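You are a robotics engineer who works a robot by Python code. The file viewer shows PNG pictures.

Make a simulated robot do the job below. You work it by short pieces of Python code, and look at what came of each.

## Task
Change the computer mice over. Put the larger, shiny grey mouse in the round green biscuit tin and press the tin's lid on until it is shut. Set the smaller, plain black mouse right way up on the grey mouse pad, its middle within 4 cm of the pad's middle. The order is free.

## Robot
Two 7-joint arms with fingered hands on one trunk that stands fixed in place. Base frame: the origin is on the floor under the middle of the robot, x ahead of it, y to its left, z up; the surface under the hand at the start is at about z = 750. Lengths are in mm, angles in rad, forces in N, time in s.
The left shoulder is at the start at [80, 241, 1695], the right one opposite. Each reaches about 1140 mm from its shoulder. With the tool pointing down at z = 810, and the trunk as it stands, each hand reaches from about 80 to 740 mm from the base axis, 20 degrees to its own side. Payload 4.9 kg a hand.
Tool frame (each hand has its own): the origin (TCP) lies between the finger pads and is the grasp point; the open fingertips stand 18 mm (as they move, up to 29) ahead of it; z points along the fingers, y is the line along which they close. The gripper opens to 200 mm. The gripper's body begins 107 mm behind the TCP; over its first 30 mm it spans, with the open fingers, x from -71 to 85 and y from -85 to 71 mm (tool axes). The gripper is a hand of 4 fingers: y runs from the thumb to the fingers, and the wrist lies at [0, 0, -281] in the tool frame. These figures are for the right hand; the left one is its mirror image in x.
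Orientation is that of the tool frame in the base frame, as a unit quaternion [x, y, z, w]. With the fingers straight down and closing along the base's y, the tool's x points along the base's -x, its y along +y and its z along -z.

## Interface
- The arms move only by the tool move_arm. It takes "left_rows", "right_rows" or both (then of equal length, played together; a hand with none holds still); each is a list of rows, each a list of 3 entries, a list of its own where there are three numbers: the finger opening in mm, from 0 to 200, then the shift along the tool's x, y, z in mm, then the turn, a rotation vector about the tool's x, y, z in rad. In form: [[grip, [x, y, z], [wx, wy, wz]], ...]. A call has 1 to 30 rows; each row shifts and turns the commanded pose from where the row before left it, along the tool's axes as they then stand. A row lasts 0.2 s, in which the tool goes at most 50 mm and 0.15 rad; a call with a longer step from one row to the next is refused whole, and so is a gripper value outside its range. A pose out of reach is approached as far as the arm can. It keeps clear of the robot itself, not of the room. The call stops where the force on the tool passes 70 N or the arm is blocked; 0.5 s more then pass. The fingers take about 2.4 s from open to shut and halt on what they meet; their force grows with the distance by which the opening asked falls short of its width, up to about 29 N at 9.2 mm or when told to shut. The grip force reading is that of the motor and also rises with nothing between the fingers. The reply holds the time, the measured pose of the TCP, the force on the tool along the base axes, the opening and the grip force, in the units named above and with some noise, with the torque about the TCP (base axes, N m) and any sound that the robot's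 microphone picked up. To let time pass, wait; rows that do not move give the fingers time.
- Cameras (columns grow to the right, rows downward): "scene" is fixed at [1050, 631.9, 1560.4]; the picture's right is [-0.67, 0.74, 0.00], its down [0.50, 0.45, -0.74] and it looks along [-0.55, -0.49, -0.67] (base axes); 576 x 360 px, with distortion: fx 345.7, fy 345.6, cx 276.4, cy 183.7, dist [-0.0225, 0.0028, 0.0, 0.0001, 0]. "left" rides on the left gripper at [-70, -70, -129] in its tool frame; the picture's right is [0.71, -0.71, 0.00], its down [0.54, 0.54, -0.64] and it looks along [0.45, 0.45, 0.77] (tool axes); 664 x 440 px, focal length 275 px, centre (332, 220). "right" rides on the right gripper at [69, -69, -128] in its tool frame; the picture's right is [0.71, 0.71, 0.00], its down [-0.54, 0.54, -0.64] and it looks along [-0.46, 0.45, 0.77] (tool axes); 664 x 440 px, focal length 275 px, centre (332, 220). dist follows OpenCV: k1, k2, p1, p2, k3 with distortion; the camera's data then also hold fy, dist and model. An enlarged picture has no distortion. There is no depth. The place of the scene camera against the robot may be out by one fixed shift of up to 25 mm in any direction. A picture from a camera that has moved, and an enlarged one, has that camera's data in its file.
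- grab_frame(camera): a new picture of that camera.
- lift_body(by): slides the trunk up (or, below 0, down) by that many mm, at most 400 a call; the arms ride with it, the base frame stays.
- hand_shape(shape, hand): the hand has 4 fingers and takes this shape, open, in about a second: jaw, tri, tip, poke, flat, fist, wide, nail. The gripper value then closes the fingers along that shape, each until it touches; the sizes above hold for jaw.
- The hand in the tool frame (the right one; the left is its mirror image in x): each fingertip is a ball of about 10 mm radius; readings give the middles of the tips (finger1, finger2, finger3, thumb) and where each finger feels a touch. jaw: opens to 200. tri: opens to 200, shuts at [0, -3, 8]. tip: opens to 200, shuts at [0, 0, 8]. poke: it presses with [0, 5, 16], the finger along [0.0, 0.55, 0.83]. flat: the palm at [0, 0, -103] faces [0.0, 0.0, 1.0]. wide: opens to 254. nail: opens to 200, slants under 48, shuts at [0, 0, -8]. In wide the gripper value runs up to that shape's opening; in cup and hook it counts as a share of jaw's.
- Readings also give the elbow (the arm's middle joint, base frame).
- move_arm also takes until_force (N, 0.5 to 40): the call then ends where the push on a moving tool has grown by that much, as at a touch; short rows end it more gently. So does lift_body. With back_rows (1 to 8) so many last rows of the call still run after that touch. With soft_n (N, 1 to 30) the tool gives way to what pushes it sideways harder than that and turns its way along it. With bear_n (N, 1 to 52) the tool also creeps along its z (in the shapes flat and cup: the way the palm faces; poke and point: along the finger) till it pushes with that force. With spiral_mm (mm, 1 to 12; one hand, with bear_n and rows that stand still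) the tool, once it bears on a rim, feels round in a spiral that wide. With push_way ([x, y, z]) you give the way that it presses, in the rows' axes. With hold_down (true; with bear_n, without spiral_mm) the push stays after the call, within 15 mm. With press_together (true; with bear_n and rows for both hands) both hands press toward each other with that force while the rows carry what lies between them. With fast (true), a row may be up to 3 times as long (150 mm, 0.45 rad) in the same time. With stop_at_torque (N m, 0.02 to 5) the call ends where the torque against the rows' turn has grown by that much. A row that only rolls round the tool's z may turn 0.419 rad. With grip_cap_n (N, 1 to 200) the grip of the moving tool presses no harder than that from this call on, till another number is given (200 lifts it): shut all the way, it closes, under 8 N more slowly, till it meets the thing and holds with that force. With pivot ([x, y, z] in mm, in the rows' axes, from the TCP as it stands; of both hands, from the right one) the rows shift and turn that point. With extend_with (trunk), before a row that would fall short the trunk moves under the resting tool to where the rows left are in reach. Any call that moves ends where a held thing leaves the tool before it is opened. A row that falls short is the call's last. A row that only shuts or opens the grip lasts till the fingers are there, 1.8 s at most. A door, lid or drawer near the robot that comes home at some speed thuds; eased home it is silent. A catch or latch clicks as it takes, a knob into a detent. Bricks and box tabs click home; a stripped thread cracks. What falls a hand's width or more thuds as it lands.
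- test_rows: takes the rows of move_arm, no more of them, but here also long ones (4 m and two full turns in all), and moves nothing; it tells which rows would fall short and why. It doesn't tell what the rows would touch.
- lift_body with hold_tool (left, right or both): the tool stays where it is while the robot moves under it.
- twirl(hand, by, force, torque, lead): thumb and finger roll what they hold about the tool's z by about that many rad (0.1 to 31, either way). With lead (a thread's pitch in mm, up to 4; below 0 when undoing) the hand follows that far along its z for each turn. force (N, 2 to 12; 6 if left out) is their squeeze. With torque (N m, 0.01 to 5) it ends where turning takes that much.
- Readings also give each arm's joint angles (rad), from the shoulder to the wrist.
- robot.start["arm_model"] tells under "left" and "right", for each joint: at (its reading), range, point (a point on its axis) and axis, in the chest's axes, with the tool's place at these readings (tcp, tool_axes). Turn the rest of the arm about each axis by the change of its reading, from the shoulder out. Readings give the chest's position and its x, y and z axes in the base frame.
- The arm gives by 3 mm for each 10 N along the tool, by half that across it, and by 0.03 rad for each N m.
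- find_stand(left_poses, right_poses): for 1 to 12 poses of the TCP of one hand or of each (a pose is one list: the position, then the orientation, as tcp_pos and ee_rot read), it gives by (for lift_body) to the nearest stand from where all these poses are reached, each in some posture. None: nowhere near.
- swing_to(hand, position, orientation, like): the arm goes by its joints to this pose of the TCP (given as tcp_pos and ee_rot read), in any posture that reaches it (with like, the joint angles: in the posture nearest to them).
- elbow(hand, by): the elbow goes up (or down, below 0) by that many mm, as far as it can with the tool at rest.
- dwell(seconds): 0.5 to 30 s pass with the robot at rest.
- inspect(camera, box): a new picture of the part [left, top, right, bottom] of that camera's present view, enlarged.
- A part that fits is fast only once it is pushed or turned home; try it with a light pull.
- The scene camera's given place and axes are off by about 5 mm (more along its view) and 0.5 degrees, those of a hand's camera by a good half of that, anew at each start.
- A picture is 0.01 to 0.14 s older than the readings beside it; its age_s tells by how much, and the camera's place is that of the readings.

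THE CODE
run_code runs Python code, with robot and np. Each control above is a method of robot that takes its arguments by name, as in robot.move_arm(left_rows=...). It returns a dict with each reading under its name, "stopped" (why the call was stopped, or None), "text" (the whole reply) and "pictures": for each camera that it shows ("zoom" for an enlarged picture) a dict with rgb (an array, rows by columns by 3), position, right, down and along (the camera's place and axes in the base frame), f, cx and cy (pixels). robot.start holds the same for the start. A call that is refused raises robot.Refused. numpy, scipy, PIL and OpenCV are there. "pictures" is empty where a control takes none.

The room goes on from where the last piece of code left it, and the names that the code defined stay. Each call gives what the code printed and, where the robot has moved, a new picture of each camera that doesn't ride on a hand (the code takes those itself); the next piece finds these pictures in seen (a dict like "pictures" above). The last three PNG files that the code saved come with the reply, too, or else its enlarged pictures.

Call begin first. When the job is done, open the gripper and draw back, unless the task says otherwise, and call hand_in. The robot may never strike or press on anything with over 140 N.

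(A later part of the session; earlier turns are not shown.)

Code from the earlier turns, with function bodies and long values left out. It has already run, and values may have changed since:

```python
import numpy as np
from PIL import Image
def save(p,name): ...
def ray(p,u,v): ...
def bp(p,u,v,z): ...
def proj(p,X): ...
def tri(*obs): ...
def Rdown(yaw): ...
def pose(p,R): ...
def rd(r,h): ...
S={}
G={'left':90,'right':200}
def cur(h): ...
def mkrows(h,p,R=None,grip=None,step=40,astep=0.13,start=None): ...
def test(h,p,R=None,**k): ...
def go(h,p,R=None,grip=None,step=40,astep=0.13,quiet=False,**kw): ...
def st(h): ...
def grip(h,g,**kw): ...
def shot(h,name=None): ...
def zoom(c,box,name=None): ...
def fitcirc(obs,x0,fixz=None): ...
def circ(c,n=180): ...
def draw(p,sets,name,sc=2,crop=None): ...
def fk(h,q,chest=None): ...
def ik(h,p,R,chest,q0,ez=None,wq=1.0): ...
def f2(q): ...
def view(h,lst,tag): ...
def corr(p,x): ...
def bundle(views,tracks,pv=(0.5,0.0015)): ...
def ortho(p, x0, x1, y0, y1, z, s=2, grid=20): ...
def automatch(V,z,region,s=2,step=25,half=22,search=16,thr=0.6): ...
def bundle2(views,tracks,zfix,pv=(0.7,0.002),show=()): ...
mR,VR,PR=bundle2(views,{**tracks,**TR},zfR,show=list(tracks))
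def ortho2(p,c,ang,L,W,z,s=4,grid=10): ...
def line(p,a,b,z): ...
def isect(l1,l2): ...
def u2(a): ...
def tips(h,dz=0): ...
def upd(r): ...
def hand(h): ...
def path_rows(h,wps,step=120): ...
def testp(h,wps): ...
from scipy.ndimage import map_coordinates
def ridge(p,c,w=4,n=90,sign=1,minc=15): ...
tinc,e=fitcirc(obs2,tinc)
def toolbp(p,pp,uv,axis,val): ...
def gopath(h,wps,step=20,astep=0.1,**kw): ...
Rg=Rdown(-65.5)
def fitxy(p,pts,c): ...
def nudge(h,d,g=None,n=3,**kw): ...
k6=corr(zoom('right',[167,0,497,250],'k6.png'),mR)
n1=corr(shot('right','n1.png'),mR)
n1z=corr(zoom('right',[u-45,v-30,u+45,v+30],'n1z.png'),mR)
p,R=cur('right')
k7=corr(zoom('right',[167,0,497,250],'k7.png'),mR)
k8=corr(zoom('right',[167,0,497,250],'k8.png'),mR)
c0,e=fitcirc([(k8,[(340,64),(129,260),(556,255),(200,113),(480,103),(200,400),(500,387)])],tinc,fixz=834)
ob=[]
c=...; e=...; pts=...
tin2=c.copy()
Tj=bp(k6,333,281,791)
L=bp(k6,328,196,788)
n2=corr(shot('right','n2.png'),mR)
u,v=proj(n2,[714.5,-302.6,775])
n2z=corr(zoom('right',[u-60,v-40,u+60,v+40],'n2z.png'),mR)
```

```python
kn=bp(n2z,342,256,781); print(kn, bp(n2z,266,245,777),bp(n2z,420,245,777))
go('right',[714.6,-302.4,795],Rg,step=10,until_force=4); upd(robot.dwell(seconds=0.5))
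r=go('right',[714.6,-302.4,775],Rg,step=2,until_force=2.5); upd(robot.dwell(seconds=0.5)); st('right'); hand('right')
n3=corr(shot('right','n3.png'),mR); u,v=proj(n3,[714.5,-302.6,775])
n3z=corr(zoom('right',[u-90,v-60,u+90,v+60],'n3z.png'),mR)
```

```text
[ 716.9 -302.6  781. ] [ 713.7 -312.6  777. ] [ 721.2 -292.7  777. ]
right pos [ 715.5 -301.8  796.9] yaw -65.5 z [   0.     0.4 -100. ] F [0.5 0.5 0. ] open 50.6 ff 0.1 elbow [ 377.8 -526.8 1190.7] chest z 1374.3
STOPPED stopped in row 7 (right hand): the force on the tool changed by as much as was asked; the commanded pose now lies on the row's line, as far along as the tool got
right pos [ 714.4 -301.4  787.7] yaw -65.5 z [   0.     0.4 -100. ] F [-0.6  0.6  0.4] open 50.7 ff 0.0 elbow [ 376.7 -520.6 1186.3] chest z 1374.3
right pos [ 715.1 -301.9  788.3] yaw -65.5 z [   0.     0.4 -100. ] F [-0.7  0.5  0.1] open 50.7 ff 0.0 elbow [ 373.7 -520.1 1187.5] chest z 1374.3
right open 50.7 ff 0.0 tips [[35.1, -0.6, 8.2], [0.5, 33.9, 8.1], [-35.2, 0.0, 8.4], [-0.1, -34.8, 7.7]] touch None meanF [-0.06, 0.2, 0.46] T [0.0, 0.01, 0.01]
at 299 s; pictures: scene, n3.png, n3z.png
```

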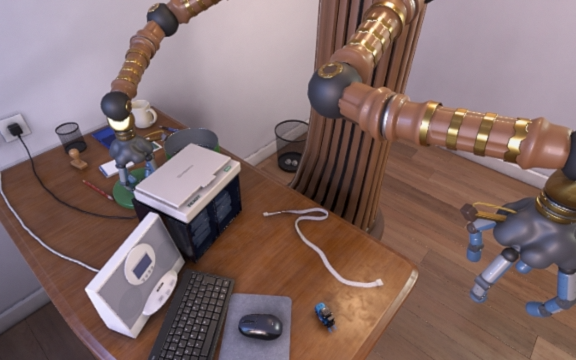

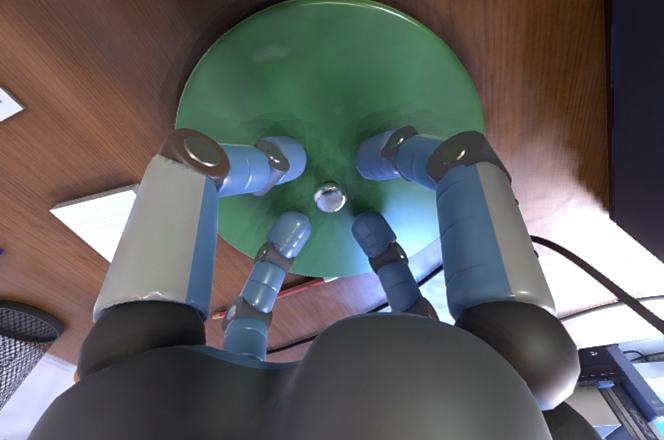

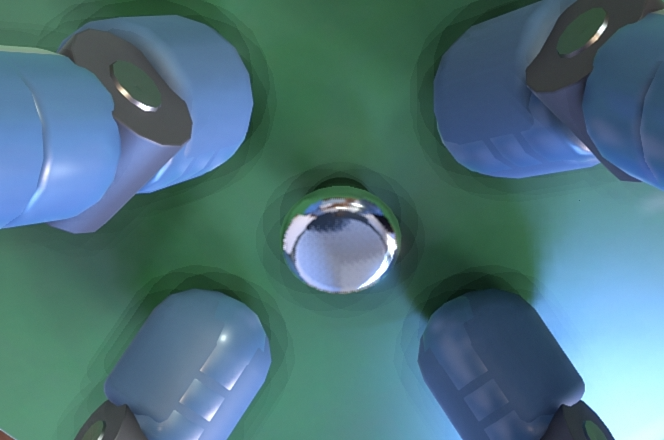

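```python
upd(robot.move_arm(right_rows=[[g,[0,0,0],[0,0,0]] for g in (42,34,28,22,16,10,0,0,0)],grip_cap_n=18)); G['right']=0
upd(robot.dwell(seconds=0.8)); st('right'); hand('right')
n4=corr(shot('right','n4.png'),mR); lid0=cur('right')
n4z=corr(zoom('right',[u-90,v-60,u+90,v+60],'n4z.png'),mR)
```

```text
right pos [ 714.9 -301.8  788.9] yaw -65.5 z [   0.2    0.3 -100. ] F [0.8 0.4 3.1] open 28.3 ff 4.8 elbow [ 375.6 -525.  1183.1] chest z 1374.4
right open 28.3 ff 4.8 tips [[16.9, -0.1, 5.3], [0.1, 18.3, 5.2], [-17.8, -0.2, 4.6], [0.4, -19.5, 6.6]] touch [[8.5, -0.1, 9.0], [0.1, 9.0, 9.7], [-11.8, -0.4, 9.7], None] meanF [0.59, -0.49, 2.29] T [0.01, 0.0, -0.02]
at 305 s; pictures: scene, n4.png, n4z.png
```

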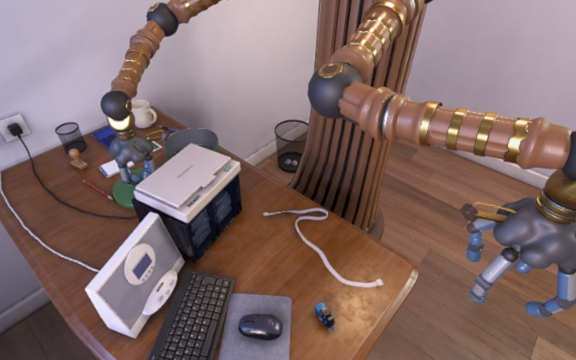

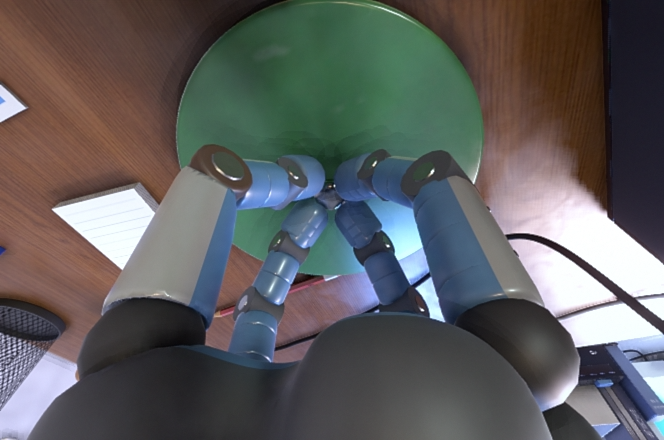

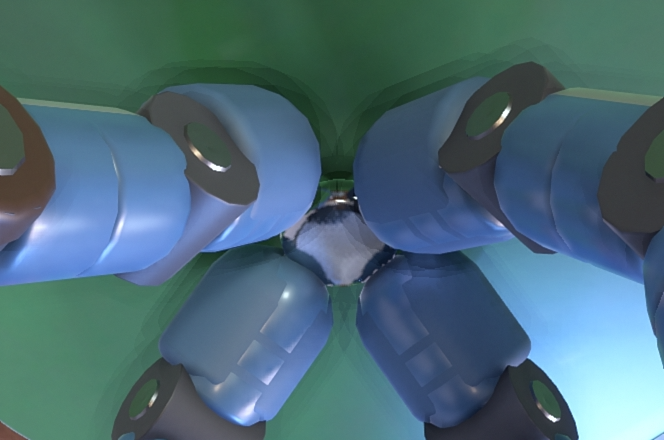

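```python
upd(robot.move_arm(right_rows=[[g,[0,0,0],[0,0,0]] for g in (34,38,38,38)])); hand('right')
r=upd(robot.move_arm(right_rows=[[38,[0,0,0],[0,0,0]]]*6,bear_n=6)); st('right'); hand('right')
r=upd(robot.move_arm(right_rows=[[g,[0,0,0],[0,0,0]] for g in (34,30,27,24,21,18,15,12,12,12)],bear_n=6,grip_cap_n=18)); G['right']=12; print(r['stopped'])
upd(robot.dwell(seconds=0.8)); st('right'); hand('right')
n4=corr(shot('right'),mR); lid0=cur('right')
n4z=corr(zoom('right',[u-90,v-60,u+90,v+60],'n4z.png'),mR)
```

```text
right open 38.4 ff 0.0 tips [[27.9, -0.1, 8.4], [-0.2, 28.6, 7.6], [-28.2, -0.1, 7.4], [0.3, -29.2, 7.6]] touch None meanF [0.23, -0.07, 0.77] T [0.01, -0.02, -0.02]
right pos [ 715.2 -301.3  788.3] yaw -65.5 z [   0.1    0.2 -100. ] F [-0.9 -0.7  5. ] open 38.5 ff 0.2 elbow [ 377.3 -519.6 1184.2] chest z 1375.1
right open 38.5 ff 0.2 tips [[27.9, -0.1, 8.4], [-0.2, 28.6, 7.6], [-28.2, -0.1, 7.4], [0.3, -29.2, 7.6]] touch [None, [-0.1, 26.8, 19.7], [-25.6, 0.2, 18.6], [-2.0, -29.7, 18.7]] meanF [-0.31, -0.78, 4.82] T [-0.06, 0.04, 0.03]
stopped in row 1 (right hand): the held thing left the tool; the commanded pose is now the measured one
right pos [ 715.8 -299.3  786. ] yaw -65.5 z [   0.2    0.3 -100. ] F [0.6 0.3 5.2] open 34.3 ff 0.1 elbow [ 374.2 -519.7 1183.9] chest z 1375.2
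right open 34.3 ff 0.1 tips [[24.0, -0.4, 7.0], [0.1, 23.4, 7.2], [-23.9, -0.1, 6.8], [-0.2, -23.5, 5.9]] touch [[21.1, -1.9, 17.7], [-2.8, 22.1, 18.8], [-19.9, -1.7, 17.7], [-1.1, -24.2, 17.8]] meanF [0.28, -0.07, 1.08] T [0.01, 0.02, -0.01]
at 312 s; pictures: scene, n4z.png
```

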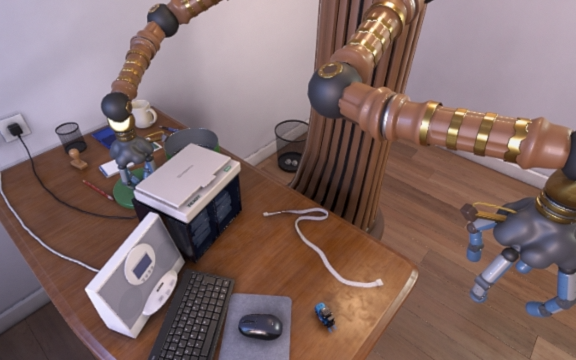

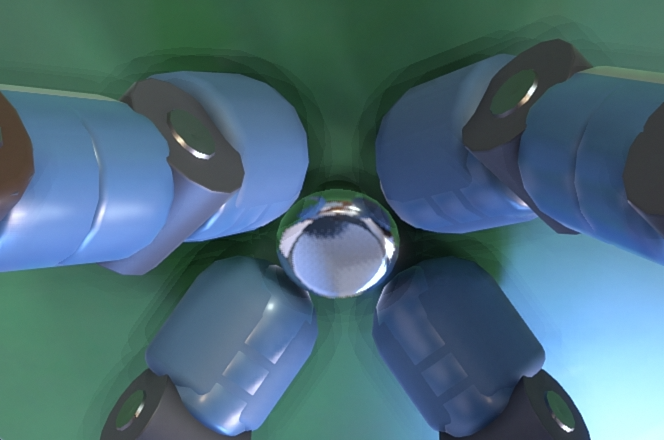

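```python
for g in (30,27,22,12):
    r=upd(robot.move_arm(right_rows=[[g,[0,0,0],[0,0,0]]]*5,bear_n=5,grip_cap_n=18)); G['right']=g
    print(g,r['stopped'],S['right_tcp_pos']); hand('right')
upd(robot.dwell(seconds=0.8)); st('right'); hand('right')
n4=corr(shot('right'),mR); lid0=cur('right')
n4z=corr(zoom('right',[u-90,v-60,u+90,v+60],'n4z.png'),mR)
```

```text
30 None [715.4, -300.4, 784.6]
right open 31.1 ff 5.1 tips [[18.2, 0.2, 4.7], [0.3, 18.6, 5.5], [-19.1, 0.0, 4.3], [0.2, -20.5, 4.9]] touch [[10.1, -0.1, 5.0], None, [-10.7, -0.1, 4.6], [-0.2, -16.8, 12.7]] meanF [0.38, -0.66, 3.97] T [-0.01, 0.07, 0.04]
27 None [715.1, -300.5, 784.2]
right open 30.3 ff 11.4 tips [[18.0, 0.1, 5.0], [-0.1, 16.5, 4.1], [-18.2, 0.0, 5.1], [0.3, -19.2, 4.5]] touch [[11.1, 1.0, 5.8], [-0.5, 10.0, 5.1], [-11.4, 0.2, 4.8], [0.6, -14.1, 9.0]] meanF [-0.4, -1.23, 4.06] T [-0.05, 0.1, 0.03]
22 None [715.1, -300.5, 784.2]
right open 29.4 ff 17.8 tips [[16.7, 0.1, 4.5], [-0.1, 16.5, 4.1], [-16.6, 0.0, 5.4], [0.0, -18.1, 4.9]] touch [[11.0, 1.3, 4.3], [-0.1, 9.1, 4.9], [-11.2, -0.2, 4.6], [0.4, -13.3, 8.3]] meanF [-0.7, -1.15, 5.14] T [-0.08, 0.09, 0.04]
12 None [715.2, -300.5, 784.2]
right open 29.4 ff 17.8 tips [[16.7, 0.1, 4.5], [-0.1, 16.5, 4.1], [-16.6, 0.0, 5.4], [0.0, -18.1, 4.9]] touch [[12.0, -0.3, 5.7], [0.5, 9.0, 5.4], [-10.9, 0.4, 5.0], [0.6, -13.3, 8.2]] meanF [-1.41, -1.64, 4.84] T [-0.04, 0.14, 0.0]
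right pos [ 715.1 -300.5  784.2] yaw -65.5 z [  -0.2    0.1 -100. ] F [-2.1 -1.   5.2] open 29.3 ff 17.9 elbow [ 377.5 -518.7 1183.9] chest z 1375.2
right open 29.3 ff 17.9 tips [[16.7, 0.1, 4.5], [-0.1, 16.5, 4.1], [-16.6, 0.0, 5.4], [0.0, -18.1, 4.9]] touch [[10.7, 0.1, 4.9], [0.6, 10.0, 5.0], [-11.5, 0.0, 4.9], [0.5, -13.2, 8.0]] meanF [-1.68, -2.1, 5.18] T [-0.04, 0.12, 0.04]
at 318 s; pictures: scene, n4z.png
```

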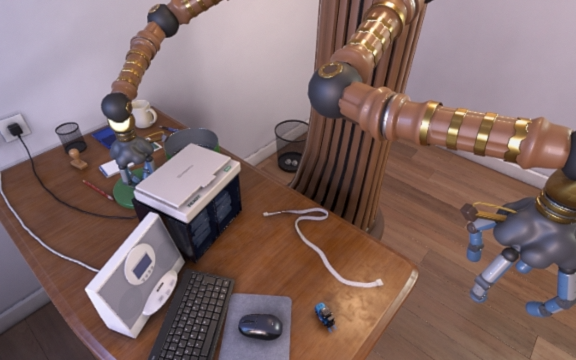

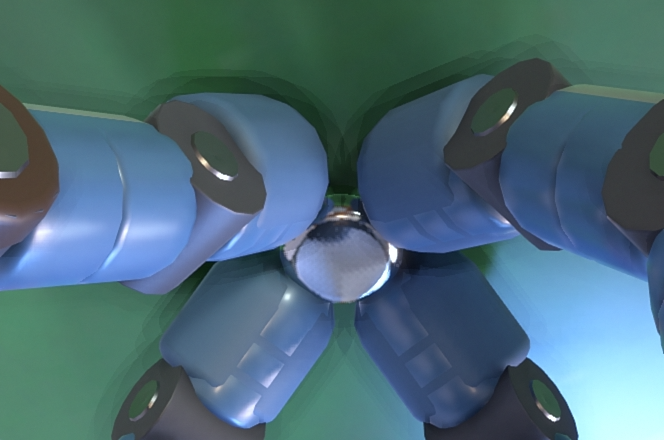

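```python
p,R=cur('right')
go('right',p+[0,0,14],R,step=3); upd(robot.dwell(seconds=0.8)); hand('right')
n5=corr(shot('right','n5.png'),mR); lid1=cur('right')
if sum(t is not None for t in S.get('right_touch',[]))>=3:
    go('right',[718,-302,890],R,step=12,until_force=5); upd(robot.dwell(seconds=0.8)); hand('right')
    n6=corr(shot('right','n6.png'),mR); lid2=cur('right')
    Image.fromarray(np.dstack([n4['rgb'][...,1],n6['rgb'][...,1],n6['rgb'][...,1]])).resize((1328,880),Image.BICUBIC).save('o.png')
```

```text
right pos [ 714.3 -300.5  796.1] yaw -65.5 z [   0.2    0.3 -100. ] F [-0.1 -0.3 -1. ] open 29.2 ff 18.1 elbow [ 375.7 -523.9 1189. ] chest z 1375.9
right open 29.1 ff 18.1 tips [[16.6, 1.4, 5.5], [0.3, 16.8, 4.8], [-16.6, 0.0, 5.4], [0.0, -18.1, 4.9]] touch [[10.3, 0.8, 5.3], [-0.1, 9.7, 4.7], [-9.6, 0.2, 4.8], [-0.3, -11.4, 4.5]] meanF [-0.26, -0.09, -1.19] T [0.01, -0.02, 0.01]
right pos [ 717.6 -303.   891.2] yaw -65.5 z [   0.2    0.3 -100. ] F [ 0.1  0.1 -1.2] open 29.0 ff 18.1 elbow [ 378.4 -545.7 1233.4] chest z 1375.9
right open 29.0 ff 18.5 tips [[16.3, -0.2, 5.3], [0.3, 16.8, 4.8], [-16.6, 0.0, 5.4], [0.0, -18.1, 4.9]] touch [[11.6, 1.2, 5.4], [-0.4, 10.5, 5.3], [-10.5, -0.6, 6.1], [0.3, -10.7, 5.4]] meanF [0.19, -0.19, -1.15] T [-0.02, 0.02, 0.01]
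at 325 s; pictures: scene, n5.png, n6.png, o.png
```

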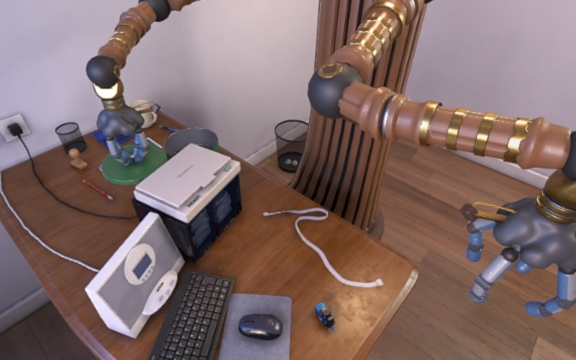

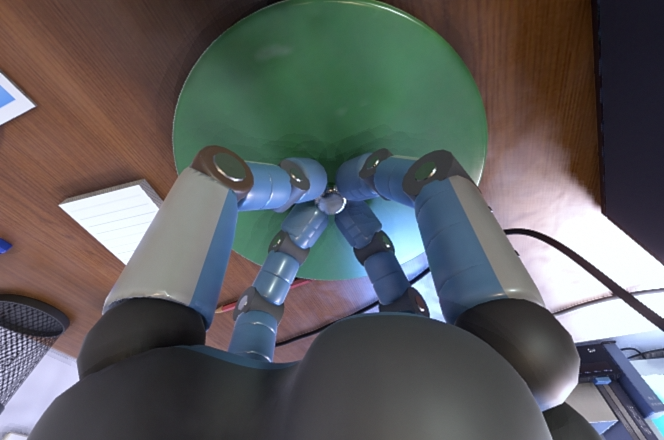

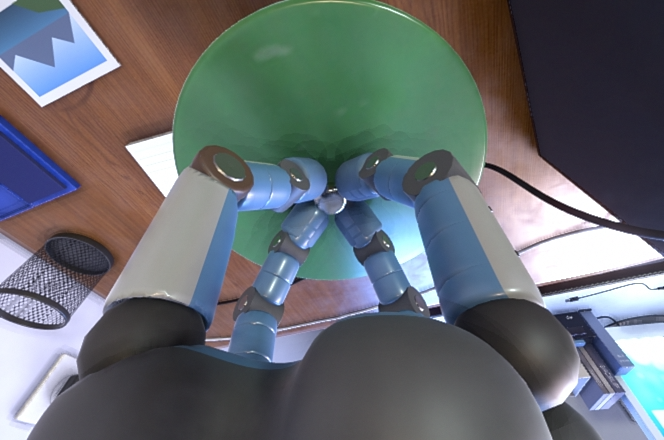

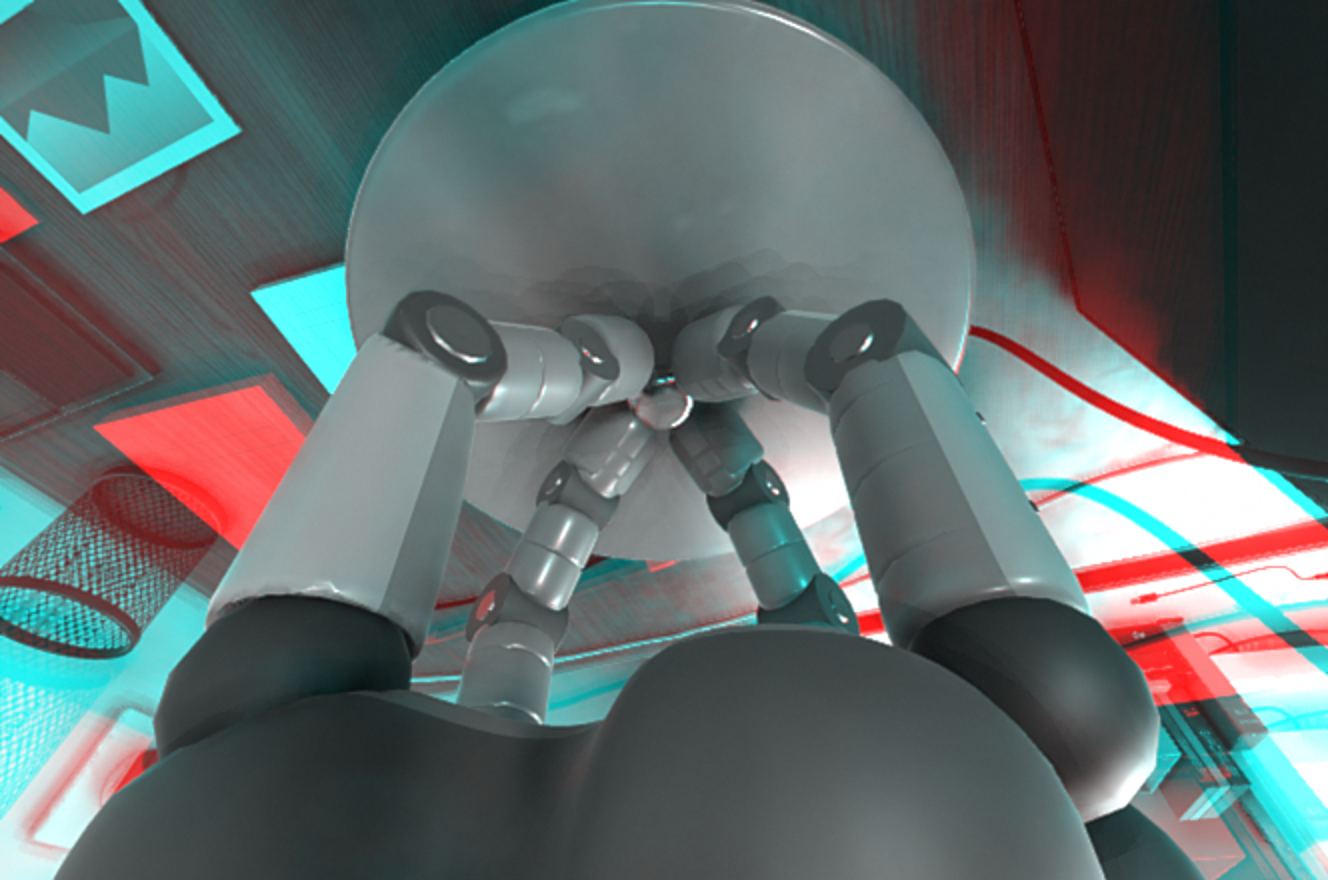

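```python
def edgepts(p,c,w=6,n=180,mask=None,minc=6):
    rgb=p['rgb'].astype('f4'); g=rgb[...,1]-rgb[...,0]; out=[]
    for X in circ(c,n):
        uv=proj(p,X); nv=proj(p,X+(X-np.array(c[:3]))*0.01)-uv
        t=np.cross([0,0,1],X-np.array(c[:3])); tv=proj(p,X+t*0.01)-uv; tv/=np.linalg.norm(tv); n2=np.array([tv[1],-tv[0]]); nv=n2*np.sign(n2@nv)
        if not(8<uv[0]<g.shape[1]-8 and w+3<uv[1]<g.shape[0]-8): continue
        if mask and not mask(*uv): continue
        s=np.arange(-w,w+.01,0.25)
        pr=np.mean([map_coordinates(g,[uv[1]+s*nv[1]+k*tv[1],uv[0]+s*nv[0]+k*tv[0]],order=1) for k in range(-2,3)],0)
        dd=pr[:-6]-pr[6:]; i=dd.argmax()
        if dd[i]>minc: out.append(tuple(uv+s[i+3]*nv))
    return out
msk=lambda u,v: v<150 or (300<u<360 and v>250)
for nm,k,pp in (('n4',n4,lid0),('n5',n5,lid1),('n6',n6,lid2)):
    for dz in (16,18):
        c=[pp[0][0],pp[0][1],pp[0][2]-dz,98]; pts=edgepts(k,c,mask=msk); cc,e=fitcirc([(k,pts)],c,fixz=c[2]); print(nm,dz,len(pts),cc[:2]-pp[0][:2],cc[3].round(1),np.median(np.abs(e)))
sz=zoom('scene',[90,115,230,205],'s0.png')
gopath('right',[([640,-298,895],Rg),([502.7,-295.8,895],Rg)],step=15); upd(robot.dwell(seconds=0.8)); st('right'); hand('right')
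n7=corr(shot('right','n7.png'),mR)
sz=zoom('scene',[150,95,240,160],'s.png')
```

```text
n4 16 71 [-1.9 -0.5] 96.0 0.2
n4 18 71 [-0.6 -1. ] 97.3 0.2
n5 16 72 [-3.2  0.2] 95.5 0.2
n5 18 73 [-2.  -0.3] 96.8 0.2
n6 16 46 [-1.2 -0.7] 95.7 0.1
n6 18 69 [-0.1 -1.3] 96.9 0.2
right pos [ 503.6 -294.   896.1] yaw -65.7 z [  -0.4   -0.2 -100. ] F [ 0.1  0.3 -1.6] open 29.0 ff 18.1 elbow [ 253.  -623.2 1214.6] chest z 1375.0
right pos [ 503.2 -294.2  896.3] yaw -65.5 z [  -0.7   -0.  -100. ] F [ 0.3 -0.2 -0.4] open 29.0 ff 17.2 elbow [ 251.4 -624.8 1214.7] chest z 1375.0
right open 29.0 ff 17.2 tips [[16.3, -0.2, 5.3], [0.3, 16.8, 4.8], [-16.6, 0.2, 4.3], [0.0, -18.1, 4.9]] touch [[11.3, 0.9, 5.2], [0.4, 9.8, 5.2], [-9.3, 0.3, 4.8], [0.4, -10.8, 3.5]] meanF [-0.41, 0.03, -1.13] T [0.01, 0.02, -0.01]
at 329 s; pictures: scene, s0.png, n7.png, s.png
```

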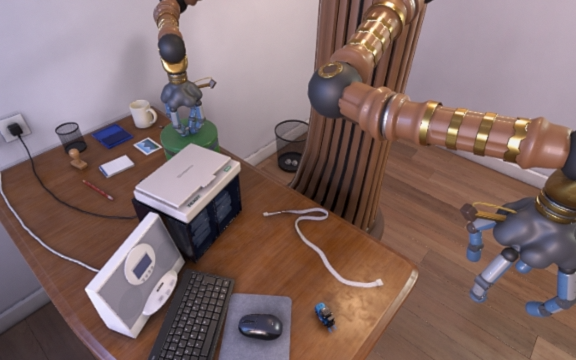

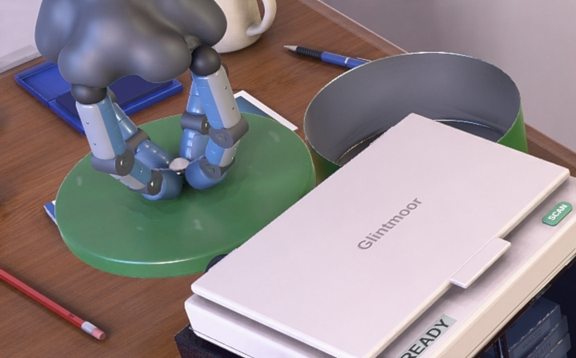

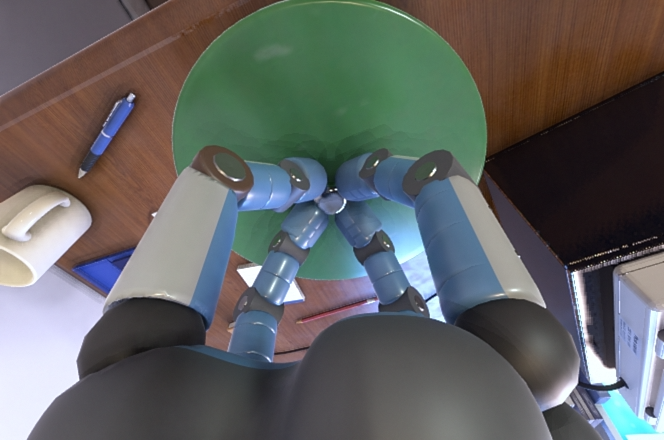

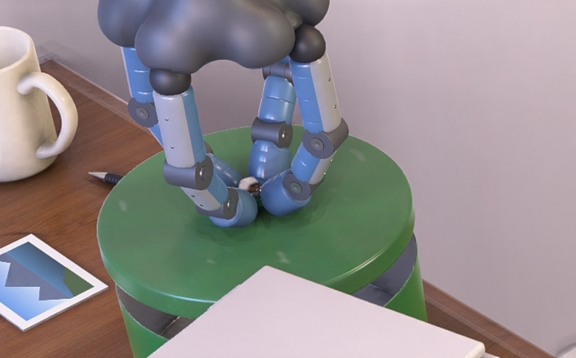

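```python
lt=np.array([502.2,-295.0])
go('right',[*lt,876],Rg,step=5,until_force=3); upd(robot.dwell(seconds=0.8)); st('right'); hand('right')
sa=zoom('scene',[155,115,235,165],'s.png')
ra=corr(zoom('right',[160,0,500,180],'ra.png'),mR)
```

```text
right pos [ 501.3 -294.8  877. ] yaw -65.7 z [   0.6   -0.2 -100. ] F [-0.6 -0.1 -0.7] open 29.0 ff 17.7 elbow [ 248.8 -623.3 1207.9] chest z 1375.4
right pos [ 501.2 -294.8  877.2] yaw -65.7 z [   0.6   -0.2 -100. ] F [-0.7 -1.  -2.4] open 28.8 ff 17.7 elbow [ 248.8 -623.3 1207.9] chest z 1375.4
right open 28.8 ff 17.7 tips [[16.3, -0.2, 5.3], [0.3, 16.8, 4.8], [-16.6, 0.2, 4.3], [0.0, -18.1, 4.9]] touch [[10.9, 0.5, 5.9], [0.5, 10.5, 4.9], [-9.6, 0.3, 5.1], [0.4, -11.1, 5.0]] meanF [0.06, 0.07, -1.14] T [-0.01, 0.0, -0.02]
at 331 s; pictures: scene, s.png, ra.png
```

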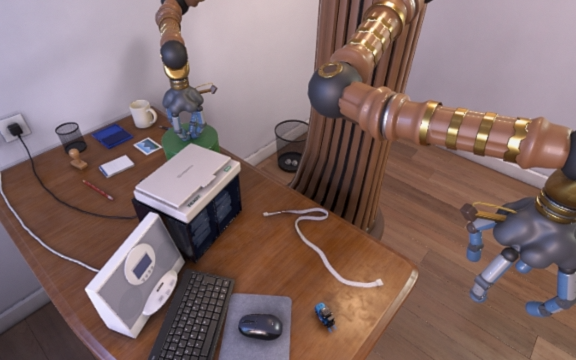

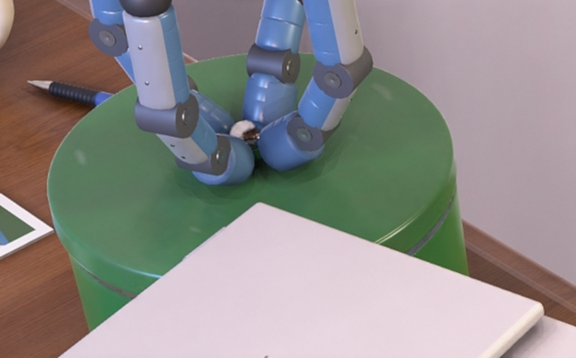

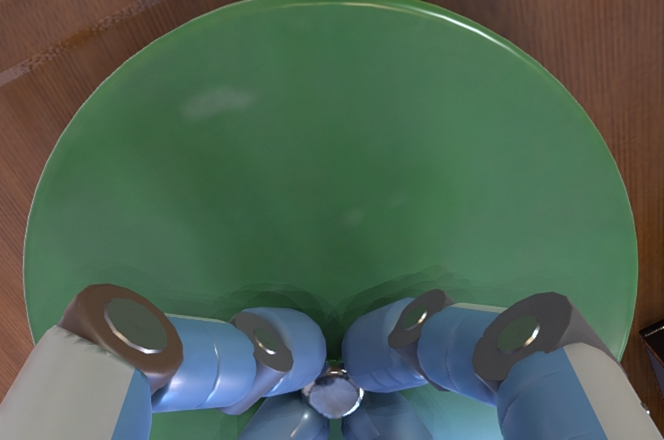

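```python
r=go('right',[*lt,850],Rg,step=2,until_force=3)
upd(robot.dwell(seconds=0.6)); st('right'); hand('right')
F=nudge('right',[0,0,-1]); 
sa=zoom('scene',[155,115,235,165],'s.png')
ra=corr(shot('right','ra.png'),mR)
```

```text
STOPPED stopped in row 13 (right hand): the force on the tool changed by as much as was asked; the commanded pose now lies on the row's line, as far along as the tool got
right pos [ 503.  -294.   856.3] yaw -65.7 z [  -0.    -0.4 -100. ] F [ 0.1 -0.8  0. ] open 28.6 ff 18.5 elbow [ 249.  -619.  1198.3] chest z 1375.4
right pos [ 503.  -294.   856.4] yaw -65.7 z [  -0.3   -0.1 -100. ] F [-2.2 -0.7  1.9] open 28.4 ff 18.4 elbow [ 249.5 -619.2 1194.8] chest z 1375.5
right open 28.4 ff 18.4 tips [[17.1, 0.4, 4.6], [0.3, 16.8, 4.8], [-16.9, 0.0, 5.8], [0.3, -19.2, 5.4]] touch [[11.7, -0.1, 5.2], [-0.1, 9.0, 5.1], [-10.0, 0.2, 5.1], [-0.7, -12.6, 6.5]] meanF [-1.32, -0.33, 0.88] T [-0.01, 0.07, -0.01]
[ 502.9 -294.1  856.3] F [-2.17, 0.32, 4.31] T [0.0, 0.07, -0.02] open 28.4
at 336 s; pictures: scene, s.png, ra.png
```

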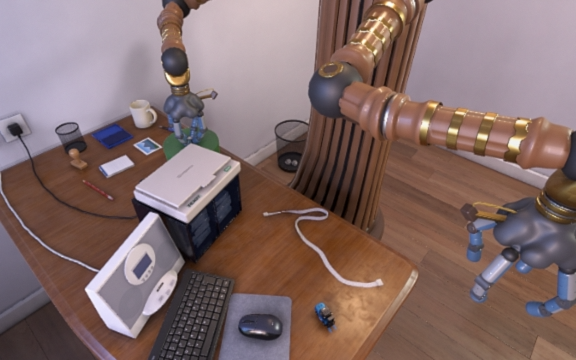

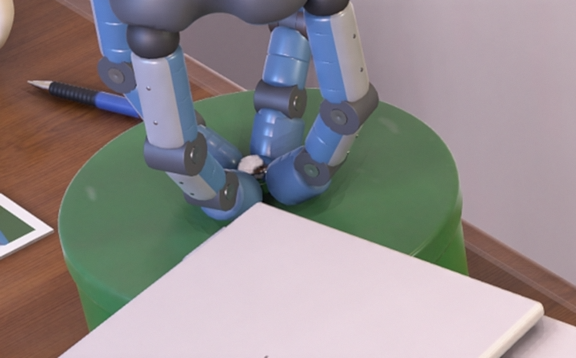

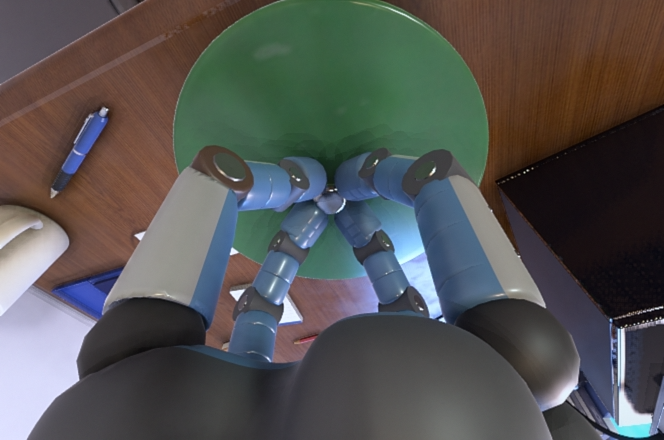

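```python
def snd(r): return [l for l in r['text'].split('\n') if any(w in l.lower() for w in ('sound','click','heard','thud','snap'))]
for n in (10,20,30,40):
    r=upd(robot.move_arm(right_rows=[[12,[0,0,0],[0,0,0]]]*8,bear_n=n))
    print(n,S['right_tcp_pos'],S['right_contact_force'],S.get('right_mean force'),S['right_torque'],r['stopped'],snd(r)); print('   ',S['right_fingertips'],S.get('right_touch'))
    if r['stopped']: break
sa=zoom('scene',[155,115,235,165],'s.png')
ra=corr(shot('right','ra.png'),mR)
```

```text
10 [502.9, -294.1, 856.1] [-2.7, -0.5, 7.9] [-2.89, 0.13, 7.86] [-0.03, 0.08, -0.01] None []
    [[17.1, 0.4, 4.6], [0.3, 16.8, 4.8], [-16.7, 0.3, 3.8], [0.0, -17.4, 4.6]] [[11.1, -0.4, 4.3], [0.4, 9.5, 5.1], [-9.7, -0.1, 4.8], [0.2, -12.9, 7.9]]
20 [502.9, -294.2, 854.5] [-4.9, -1.3, 19.1] [-3.82, -1.07, 17.41] [-0.16, 0.27, 0.03] None []
    [[17.1, 0.4, 4.6], [-0.2, 17.1, 4.2], [-17.1, 0.0, 5.3], [0.0, -17.4, 4.6]] [[10.9, -0.7, 4.3], [-0.4, 10.5, 4.5], [-10.2, -0.4, 4.0], [0.0, -15.0, 10.0]]
30 [502.9, -294.2, 854.2] [-4.6, -2.1, 28.5] [-5.0, -2.47, 27.19] [-0.21, 0.36, 0.02] None []
    [[17.1, 0.4, 4.6], [-0.2, 17.1, 4.2], [-17.4, 0.6, 3.6], [-0.5, -18.6, 4.6]] [[11.1, 0.5, 3.8], [-0.5, 10.0, 5.0], [-10.6, 0.9, 4.8], [-0.6, -15.1, 11.2]]
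40 [502.7, -294.4, 854.0] [-5.7, -2.5, 39.1] [-5.77, -3.33, 37.63] [-0.2, 0.39, 0.0] None []
    [[17.1, 0.4, 4.6], [-0.2, 17.1, 4.2], [-17.4, 0.6, 3.6], [-0.5, -18.6, 4.6]] [[11.2, 0.5, 4.8], [-0.1, 9.9, 5.1], [-11.2, 0.3, 6.7], [0.5, -15.6, 10.9]]
at 343 s; pictures: scene, s.png, ra.png
```

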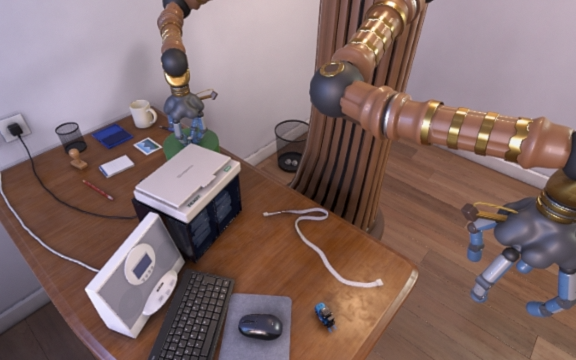

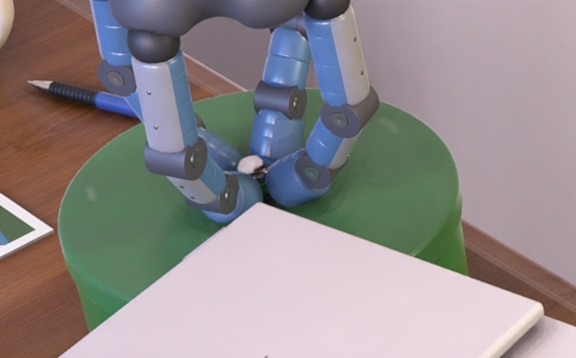

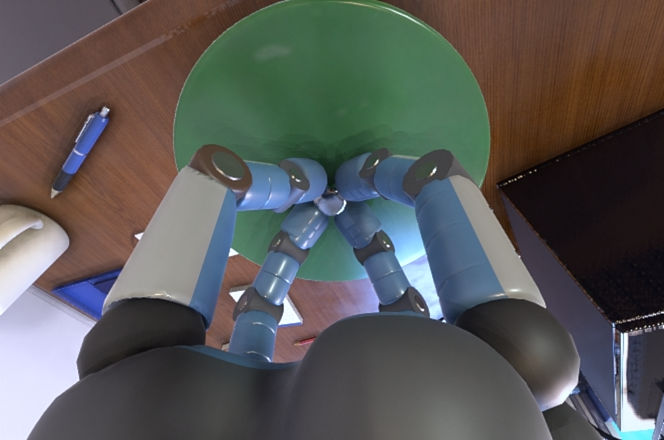

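```python
print(r['text'][:1500])
r=upd(robot.move_arm(right_rows=[[12,[0,0,0],[0,0,0]]]*10,bear_n=3)); print(S['right_tcp_pos'],S['right_contact_force'])
sA=zoom('scene',[155,125,235,175]); 
for i in range(5):
    F=nudge('right',[0,0,1.5],n=4)
    if F[2]<-7: break
upd(robot.dwell(seconds=1.5)); st('right'); hand('right')
sB=zoom('scene',[155,125,235,175]); 
Image.fromarray(np.hstack([sA['rgb'],sB['rgb']])).save('o.png')
```

```text
t: 343.4
left_tcp_pos: [518.9, 701.7, 1010.1]
left_ee_rot: [0.172, 0.985, 0.001, -0.003]
left_contact_force: [-1.3, -0.3, 0.1]
left_mean force: [0.09, 0.03, 0.03]
left_torque: [0.0, 0.03, 0.0]
left_opening: 99.4
left_finger_force: 0.1
left_shape: jaw
left_fingertips: [[-60.3, 0.2, 8.2], [0.0, 60.5, 8.6], [59.6, 0.4, 8.8], [-0.4, -59.7, 7.7]]
left_joint angles: [0.014, 1.25, 1.436, 1.669, -1.262, -1.724, -0.414]
left_elbow: [505.9, 290.8, 1239.0]
right_tcp_pos: [502.7, -294.4, 854.0]
right_ee_rot: [0.54, 0.842, -0.005, -0.002]
right_contact_force: [-5.7, -2.5, 39.1]
right_mean force: [-5.77, -3.33, 37.63]
right_torque: [-0.2, 0.39, 0.0]
right_opening: 30.9
right_finger_force: 18.2
right_shape: jaw
right_fingertips: [[17.1, 0.4, 4.6], [-0.2, 17.1, 4.2], [-17.4, 0.6, 3.6], [-0.5, -18.6, 4.6]]
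right_touch: [[11.2, 0.5, 4.8], [-0.1, 9.9, 5.1], [-11.2, 0.3, 6.7], [0.5, -15.6, 10.9]]
right_joint angles: [1.241, 1.19, -1.951, 2.131, 1.051, -1.484, 0.56]
right_elbow: [250.1, -615.8, 1194.1]
right joints allow a turn about the tool's z of: [2.967, -4.014]
trunk travel left (down, up): [-394.0, 446.0]
chest position: [2.5, 2.2, 1376.9]
chest axes: [[1.0, 0.0, -0.0015], [0.0, 1.0, -0.0009], [0.0015, 0.0009, 1.0]]
[502.2, -294.9, 854.6] [-1.8, 1.0, 2.2]
[ 502.6 -295.   854.9] F [-2.38, 0.82, -0.32] T [0.03, 0.01, -0.02] open 29.6 
[ 503.7 -294.9  857.4] F [-1.37, 0.56, -1.37] T [-0.02, 0.01, -0.02] open 29.6 
[ 504.  -294.4  858.8] F [-1.56, 0.52, -1.67] T [0.02, 0.01, 0.01] open 29.6 
[ 503.9 -293.9  859.6] F [-0.49, 0.12, -1.35] T [-0.02, 0.0, 0.0] open 29.9 
[ 505.3 -294.9  861. ] F [-1.03, 0.06, -1.56] T [0.0, 0.0, -0.03] open 29.9 
right pos [ 505.3 -294.9  861. ] yaw -65.3 z [  -0.2    0.1 -100. ] F [-0.8 -0.7 -0.9] open 29.9 ff 18.4 elbow [ 247.2 -619.6 1199. ] chest z 1376.1
right open 29.9 ff 18.4 tips [[17.1, 0.4, 4.6], [-0.2, 17.1, 4.2], [-17.3, 0.3, 4.7], [-0.6, -18.3, 5.3]] touch [[10.9, -0.6, 4.2], [0.7, 9.6, 5.4], [-10.0, 0.1, 4.4], [-0.5, -11.1, 5.4]] meanF [-1.27, 0.15, -1.42] T [0.02, 0.02, -0.05]
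at 353 s; pictures: scene, o.png
```

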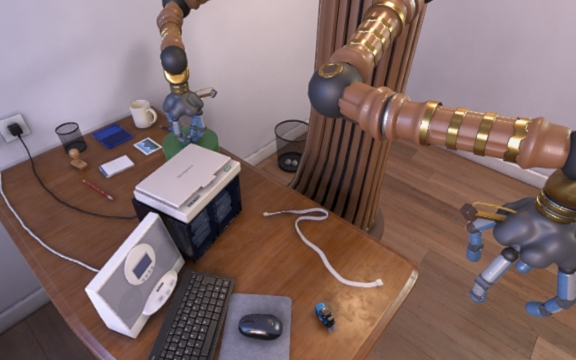

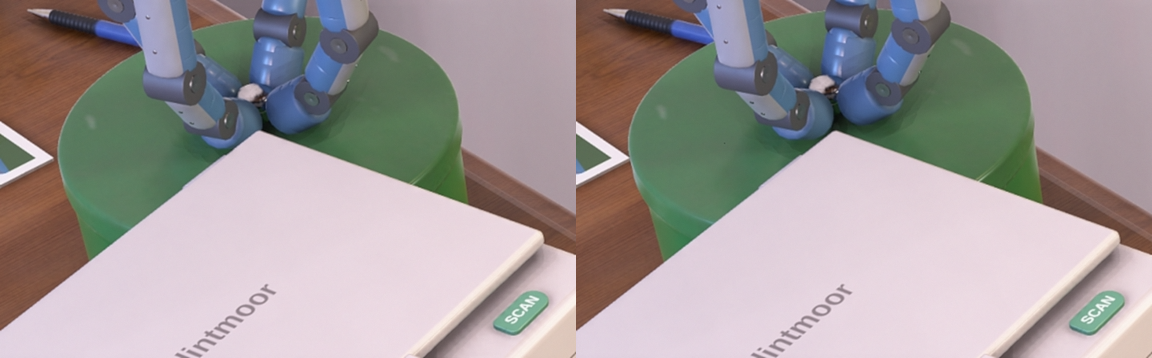

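```python
F=nudge('right',[-1.5,0,0],n=6)
for i in range(6):
    lat=np.clip(F[:2]*0.5,-0.8,0.8)*(np.abs(F[:2])>0.4)
    F=nudge('right',[lat[0],lat[1],-1.5],n=6)
    if F[2]>1.5: break
s1=zoom('scene',[155,125,235,175])
for n in (8,25,40,50,52):
    r=upd(robot.move_arm(right_rows=[[12,[0,0,0],[0,0,0]]]*10,bear_n=n))
    print(n,S['right_tcp_pos'],S['right_contact_force'],S.get('right_mean force'),S['right_torque'],r['stopped'],snd(r))
    if r['stopped']: break
s2=zoom('scene',[155,125,235,175])
r=upd(robot.move_arm(right_rows=[[12,[0,0,0],[0,0,0]]]*10,bear_n=3)); print(S['right_tcp_pos'],S['right_contact_force'],snd(r))
Image.fromarray(np.hstack([s1['rgb'],s2['rgb']])).save('o.png')
```

```text
[ 502.5 -294.7  862.6] F [-0.01, 0.23, -1.33] T [0.02, -0.04, -0.02] open 29.9 
[ 502.5 -294.7  861.1] F [0.04, -0.06, -1.25] T [0.02, 0.0, -0.01] open 29.9 
[ 502.2 -295.1  857.3] F [0.4, -0.08, -1.17] T [-0.01, -0.02, 0.0] open 29.9 
[ 503.4 -293.6  857.1] F [0.42, -0.17, -1.44] T [-0.02, 0.01, -0.04] open 29.9 
[ 503.4 -295.5  855.1] F [0.42, -0.01, -0.88] T [0.02, 0.03, 0.02] open 29.6 
[ 503.6 -295.2  856.1] F [0.44, -0.13, 1.66] T [0.0, -0.02, 0.03] open 29.6 
8 [503.5, -295.4, 855.7] [-0.7, 1.1, 7.4] [-0.36, 0.36, 6.3] [-0.01, -0.02, 0.0] None ['heard: snap']
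25 [501.9, -293.8, 854.8] [-0.7, -0.5, 24.0] [-0.98, -1.19, 21.69] [-0.15, 0.1, -0.01] None []
40 [501.9, -293.8, 854.3] [-2.3, -3.6, 39.5] [-2.01, -2.5, 36.97] [-0.18, 0.15, 0.0] None []
50 [503.0, -293.2, 853.0] [-3.3, -4.4, 49.5] [-2.87, -3.75, 47.91] [-0.22, 0.24, -0.04] None []
52 [503.0, -293.1, 853.0] [-2.4, -5.1, 51.1] [-3.19, -4.07, 50.33] [-0.21, 0.26, 0.0] None []
[503.1, -295.2, 854.6] [2.0, 0.0, 3.2] []
at 375 s; pictures: scene, o.png
```

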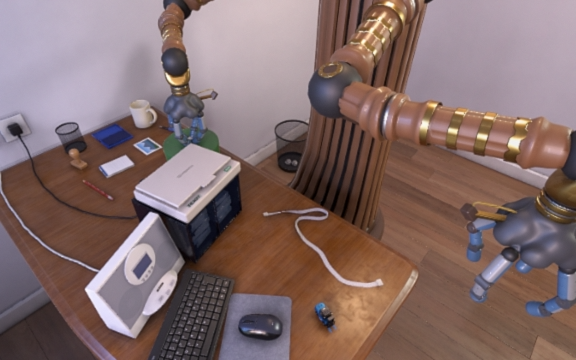

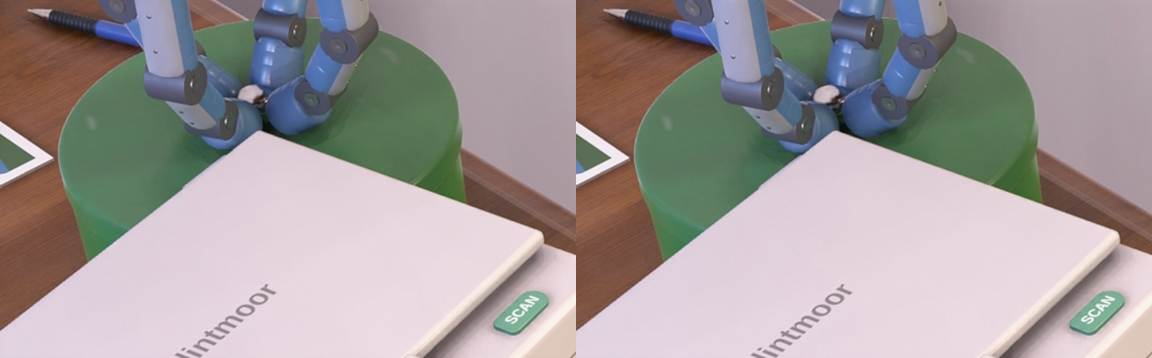

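```python
for i in range(8):
    p,R=cur('right')
    r=upd(robot.move_arm(right_rows=[[12,[0,0,-0.7],[0,0,0]]]+[[12,[0,0,0],[0,0,0]]]*5)); F=np.array(S['right_mean force']); print(S['right_tcp_pos'],F,snd(r))
    if F[2]<-2.5: break
r=upd(robot.dwell(seconds=1.0)); print(S['right_tcp_pos'],S['right_mean force'],snd(r))
for n in (5,12,2):
    r=upd(robot.move_arm(right_rows=[[12,[0,0,0],[0,0,0]]]*10,bear_n=n)); print(n,S['right_tcp_pos'],S.get('right_mean force'),r['stopped'],snd(r))
```

```text
[503.0, -295.2, 854.6] [ 2.4 -0.   1.4] []
[503.0, -295.2, 854.6] [ 2.3 -0.2  1.6] []
[503.0, -295.3, 854.8] [ 2.5 -0.2 -0.1] []
[503.0, -295.3, 854.9] [ 2.5 -0.1 -0.6] []
[503.0, -294.9, 856.0] [ 2.2 -0.2 -1.8] []
[501.6, -293.7, 857.3] [-0.1 -0.  -1.2] ['heard: pop']
[501.7, -294.2, 856.7] [ 0.1  0.1 -1. ] []
[501.6, -294.2, 856.7] [ 0.1 -0.1 -1. ] []
[501.7, -294.2, 856.7] [-0.32, -0.04, -1.06] []
5 [502.5, -293.4, 854.5] [0.68, 0.13, 2.86] None []
12 [502.2, -294.3, 854.5] [0.63, -0.56, 9.64] None []
2 [502.0, -295.3, 855.3] [0.09, 0.0, 1.9] None []
at 393 s; pictures: scene
```

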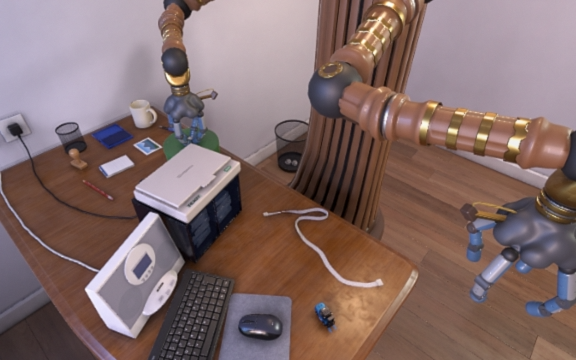

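```python
_upd=upd
HEARD=[]
def upd(r):
    s=snd(r)
    if s: HEARD.append((r.get('t'),s)); print('   >>>',r.get('t'),s)
    return _upd(r)
F=nudge('right',[0,0,4],n=4); F=nudge('right',[0,0,3.5],n=6)
for i in range(9):
    lat=np.clip(F[:2]*0.5,-0.8,0.8)*(np.abs(F[:2])>0.45)
    F=nudge('right',[lat[0],lat[1],-1.5],n=6)
    if F[2]>1.5: break
for n in (8,15,25):
    r=upd(robot.move_arm(right_rows=[[12,[0,0,0],[0,0,0]]]*10,bear_n=n))
    print(n,S['right_tcp_pos'],S.get('right_mean force'),S['right_torque'],r['stopped'])
    if r['stopped']: break
print(HEARD)
```

```text
[ 503.2 -294.1  856.7] F [0.13, 0.26, -1.12] T [0.05, 0.02, -0.02] open 30.3 
[ 502.7 -293.   860.6] F [0.05, -0.01, -1.06] T [-0.02, 0.03, 0.0] open 29.8 
[ 502.6 -294.3  859. ] F [0.13, 0.21, -1.23] T [0.0, 0.0, 0.01] open 29.5 
[ 502.8 -294.2  858.7] F [-0.4, -0.55, -1.25] T [0.0, 0.04, 0.01] open 29.5 
[ 504.  -295.4  858.3] F [-0.31, 0.2, -1.08] T [0.04, 0.02, 0.04] open 29.5 
[ 503.1 -294.8  856.2] F [-0.7, 0.02, -0.72] T [0.0, -0.04, 0.02] open 28.9 
[ 502.7 -294.8  856. ] F [0.96, -0.08, 1.58] T [0.04, -0.01, 0.02] open 28.9 
   >>> 405.5 ['heard: snap']
8 [502.5, -293.8, 854.4] [0.72, -0.66, 6.13] [-0.01, -0.01, -0.03] None
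15 [502.4, -293.8, 853.9] [-0.39, -1.47, 12.69] [-0.04, 0.0, -0.01] None
25 [502.2, -294.3, 855.9] [-1.24, -1.09, 22.59] [-0.04, 0.1, 0.03] None
[(405.5, ['heard: snap'])]
at 410 s; pictures: scene
```

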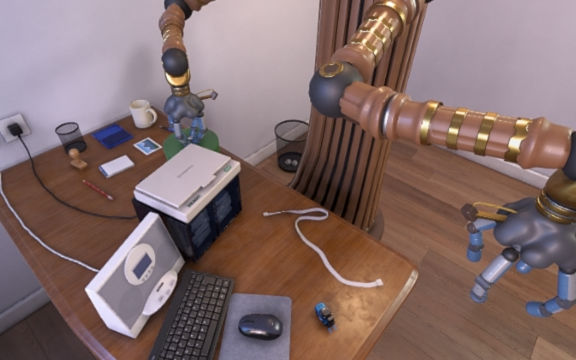

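```python
r=upd(robot.move_arm(right_rows=[[12,[0,0,0],[0,0,0]]]*8,bear_n=7)); print(S['right_tcp_pos'],S.get('right_mean force'))
r=upd(robot.move_arm(right_rows=[[g,[0,0,0],[0,0,0]] for g in (24,28,32,36,40,46,50,50,50)])); G['right']=50; print(r['stopped']); st('right'); hand('right')
if S['right_opening']>42:
    r=upd(robot.move_arm(right_rows=[[50,[0,0,-d],[0,0,0]] for d in (2,2,3,5,8,10,15)])); print(r['stopped']); st('right'); hand('right')
print(HEARD)
ra=corr(shot('right','ra.png'),mR)
```

```text
[502.1, -294.3, 856.4] [0.37, -0.35, 8.32]
None
right pos [ 502.6 -294.9  856.1] yaw -65.5 z [  -0.3   -0.1 -100. ] F [0.4 1.1 0.4] open 50.0 ff 0.1 elbow [ 239.  -615.9 1192.8] chest z 1375.9
right open 50.0 ff 0.1 tips [[24.9, -0.5, 3.9], [-0.1, 23.9, 2.7], [-24.5, 0.0, 2.8], [-0.2, -28.1, 5.0]] touch [None, None, None, [-0.5, -28.8, 15.4]] meanF [0.79, 0.06, 2.67] T [-0.03, 0.05, -0.01]
None
right pos [ 501.8 -295.3  897.2] yaw -65.6 z [   0.    0. -100.] F [ 0.3 -0.1  0. ] open 50.5 ff 0.1 elbow [ 243.4 -622.6 1207.8] chest z 1376.1
right open 50.5 ff 0.1 tips [[34.8, 0.0, 7.2], [0.4, 35.0, 8.5], [-34.7, 0.1, 7.8], [-0.2, -34.9, 8.4]] touch None meanF None T [-0.04, -0.01, -0.02]
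[(405.5, ['heard: snap'])]
at 418 s; pictures: scene, ra.png
```

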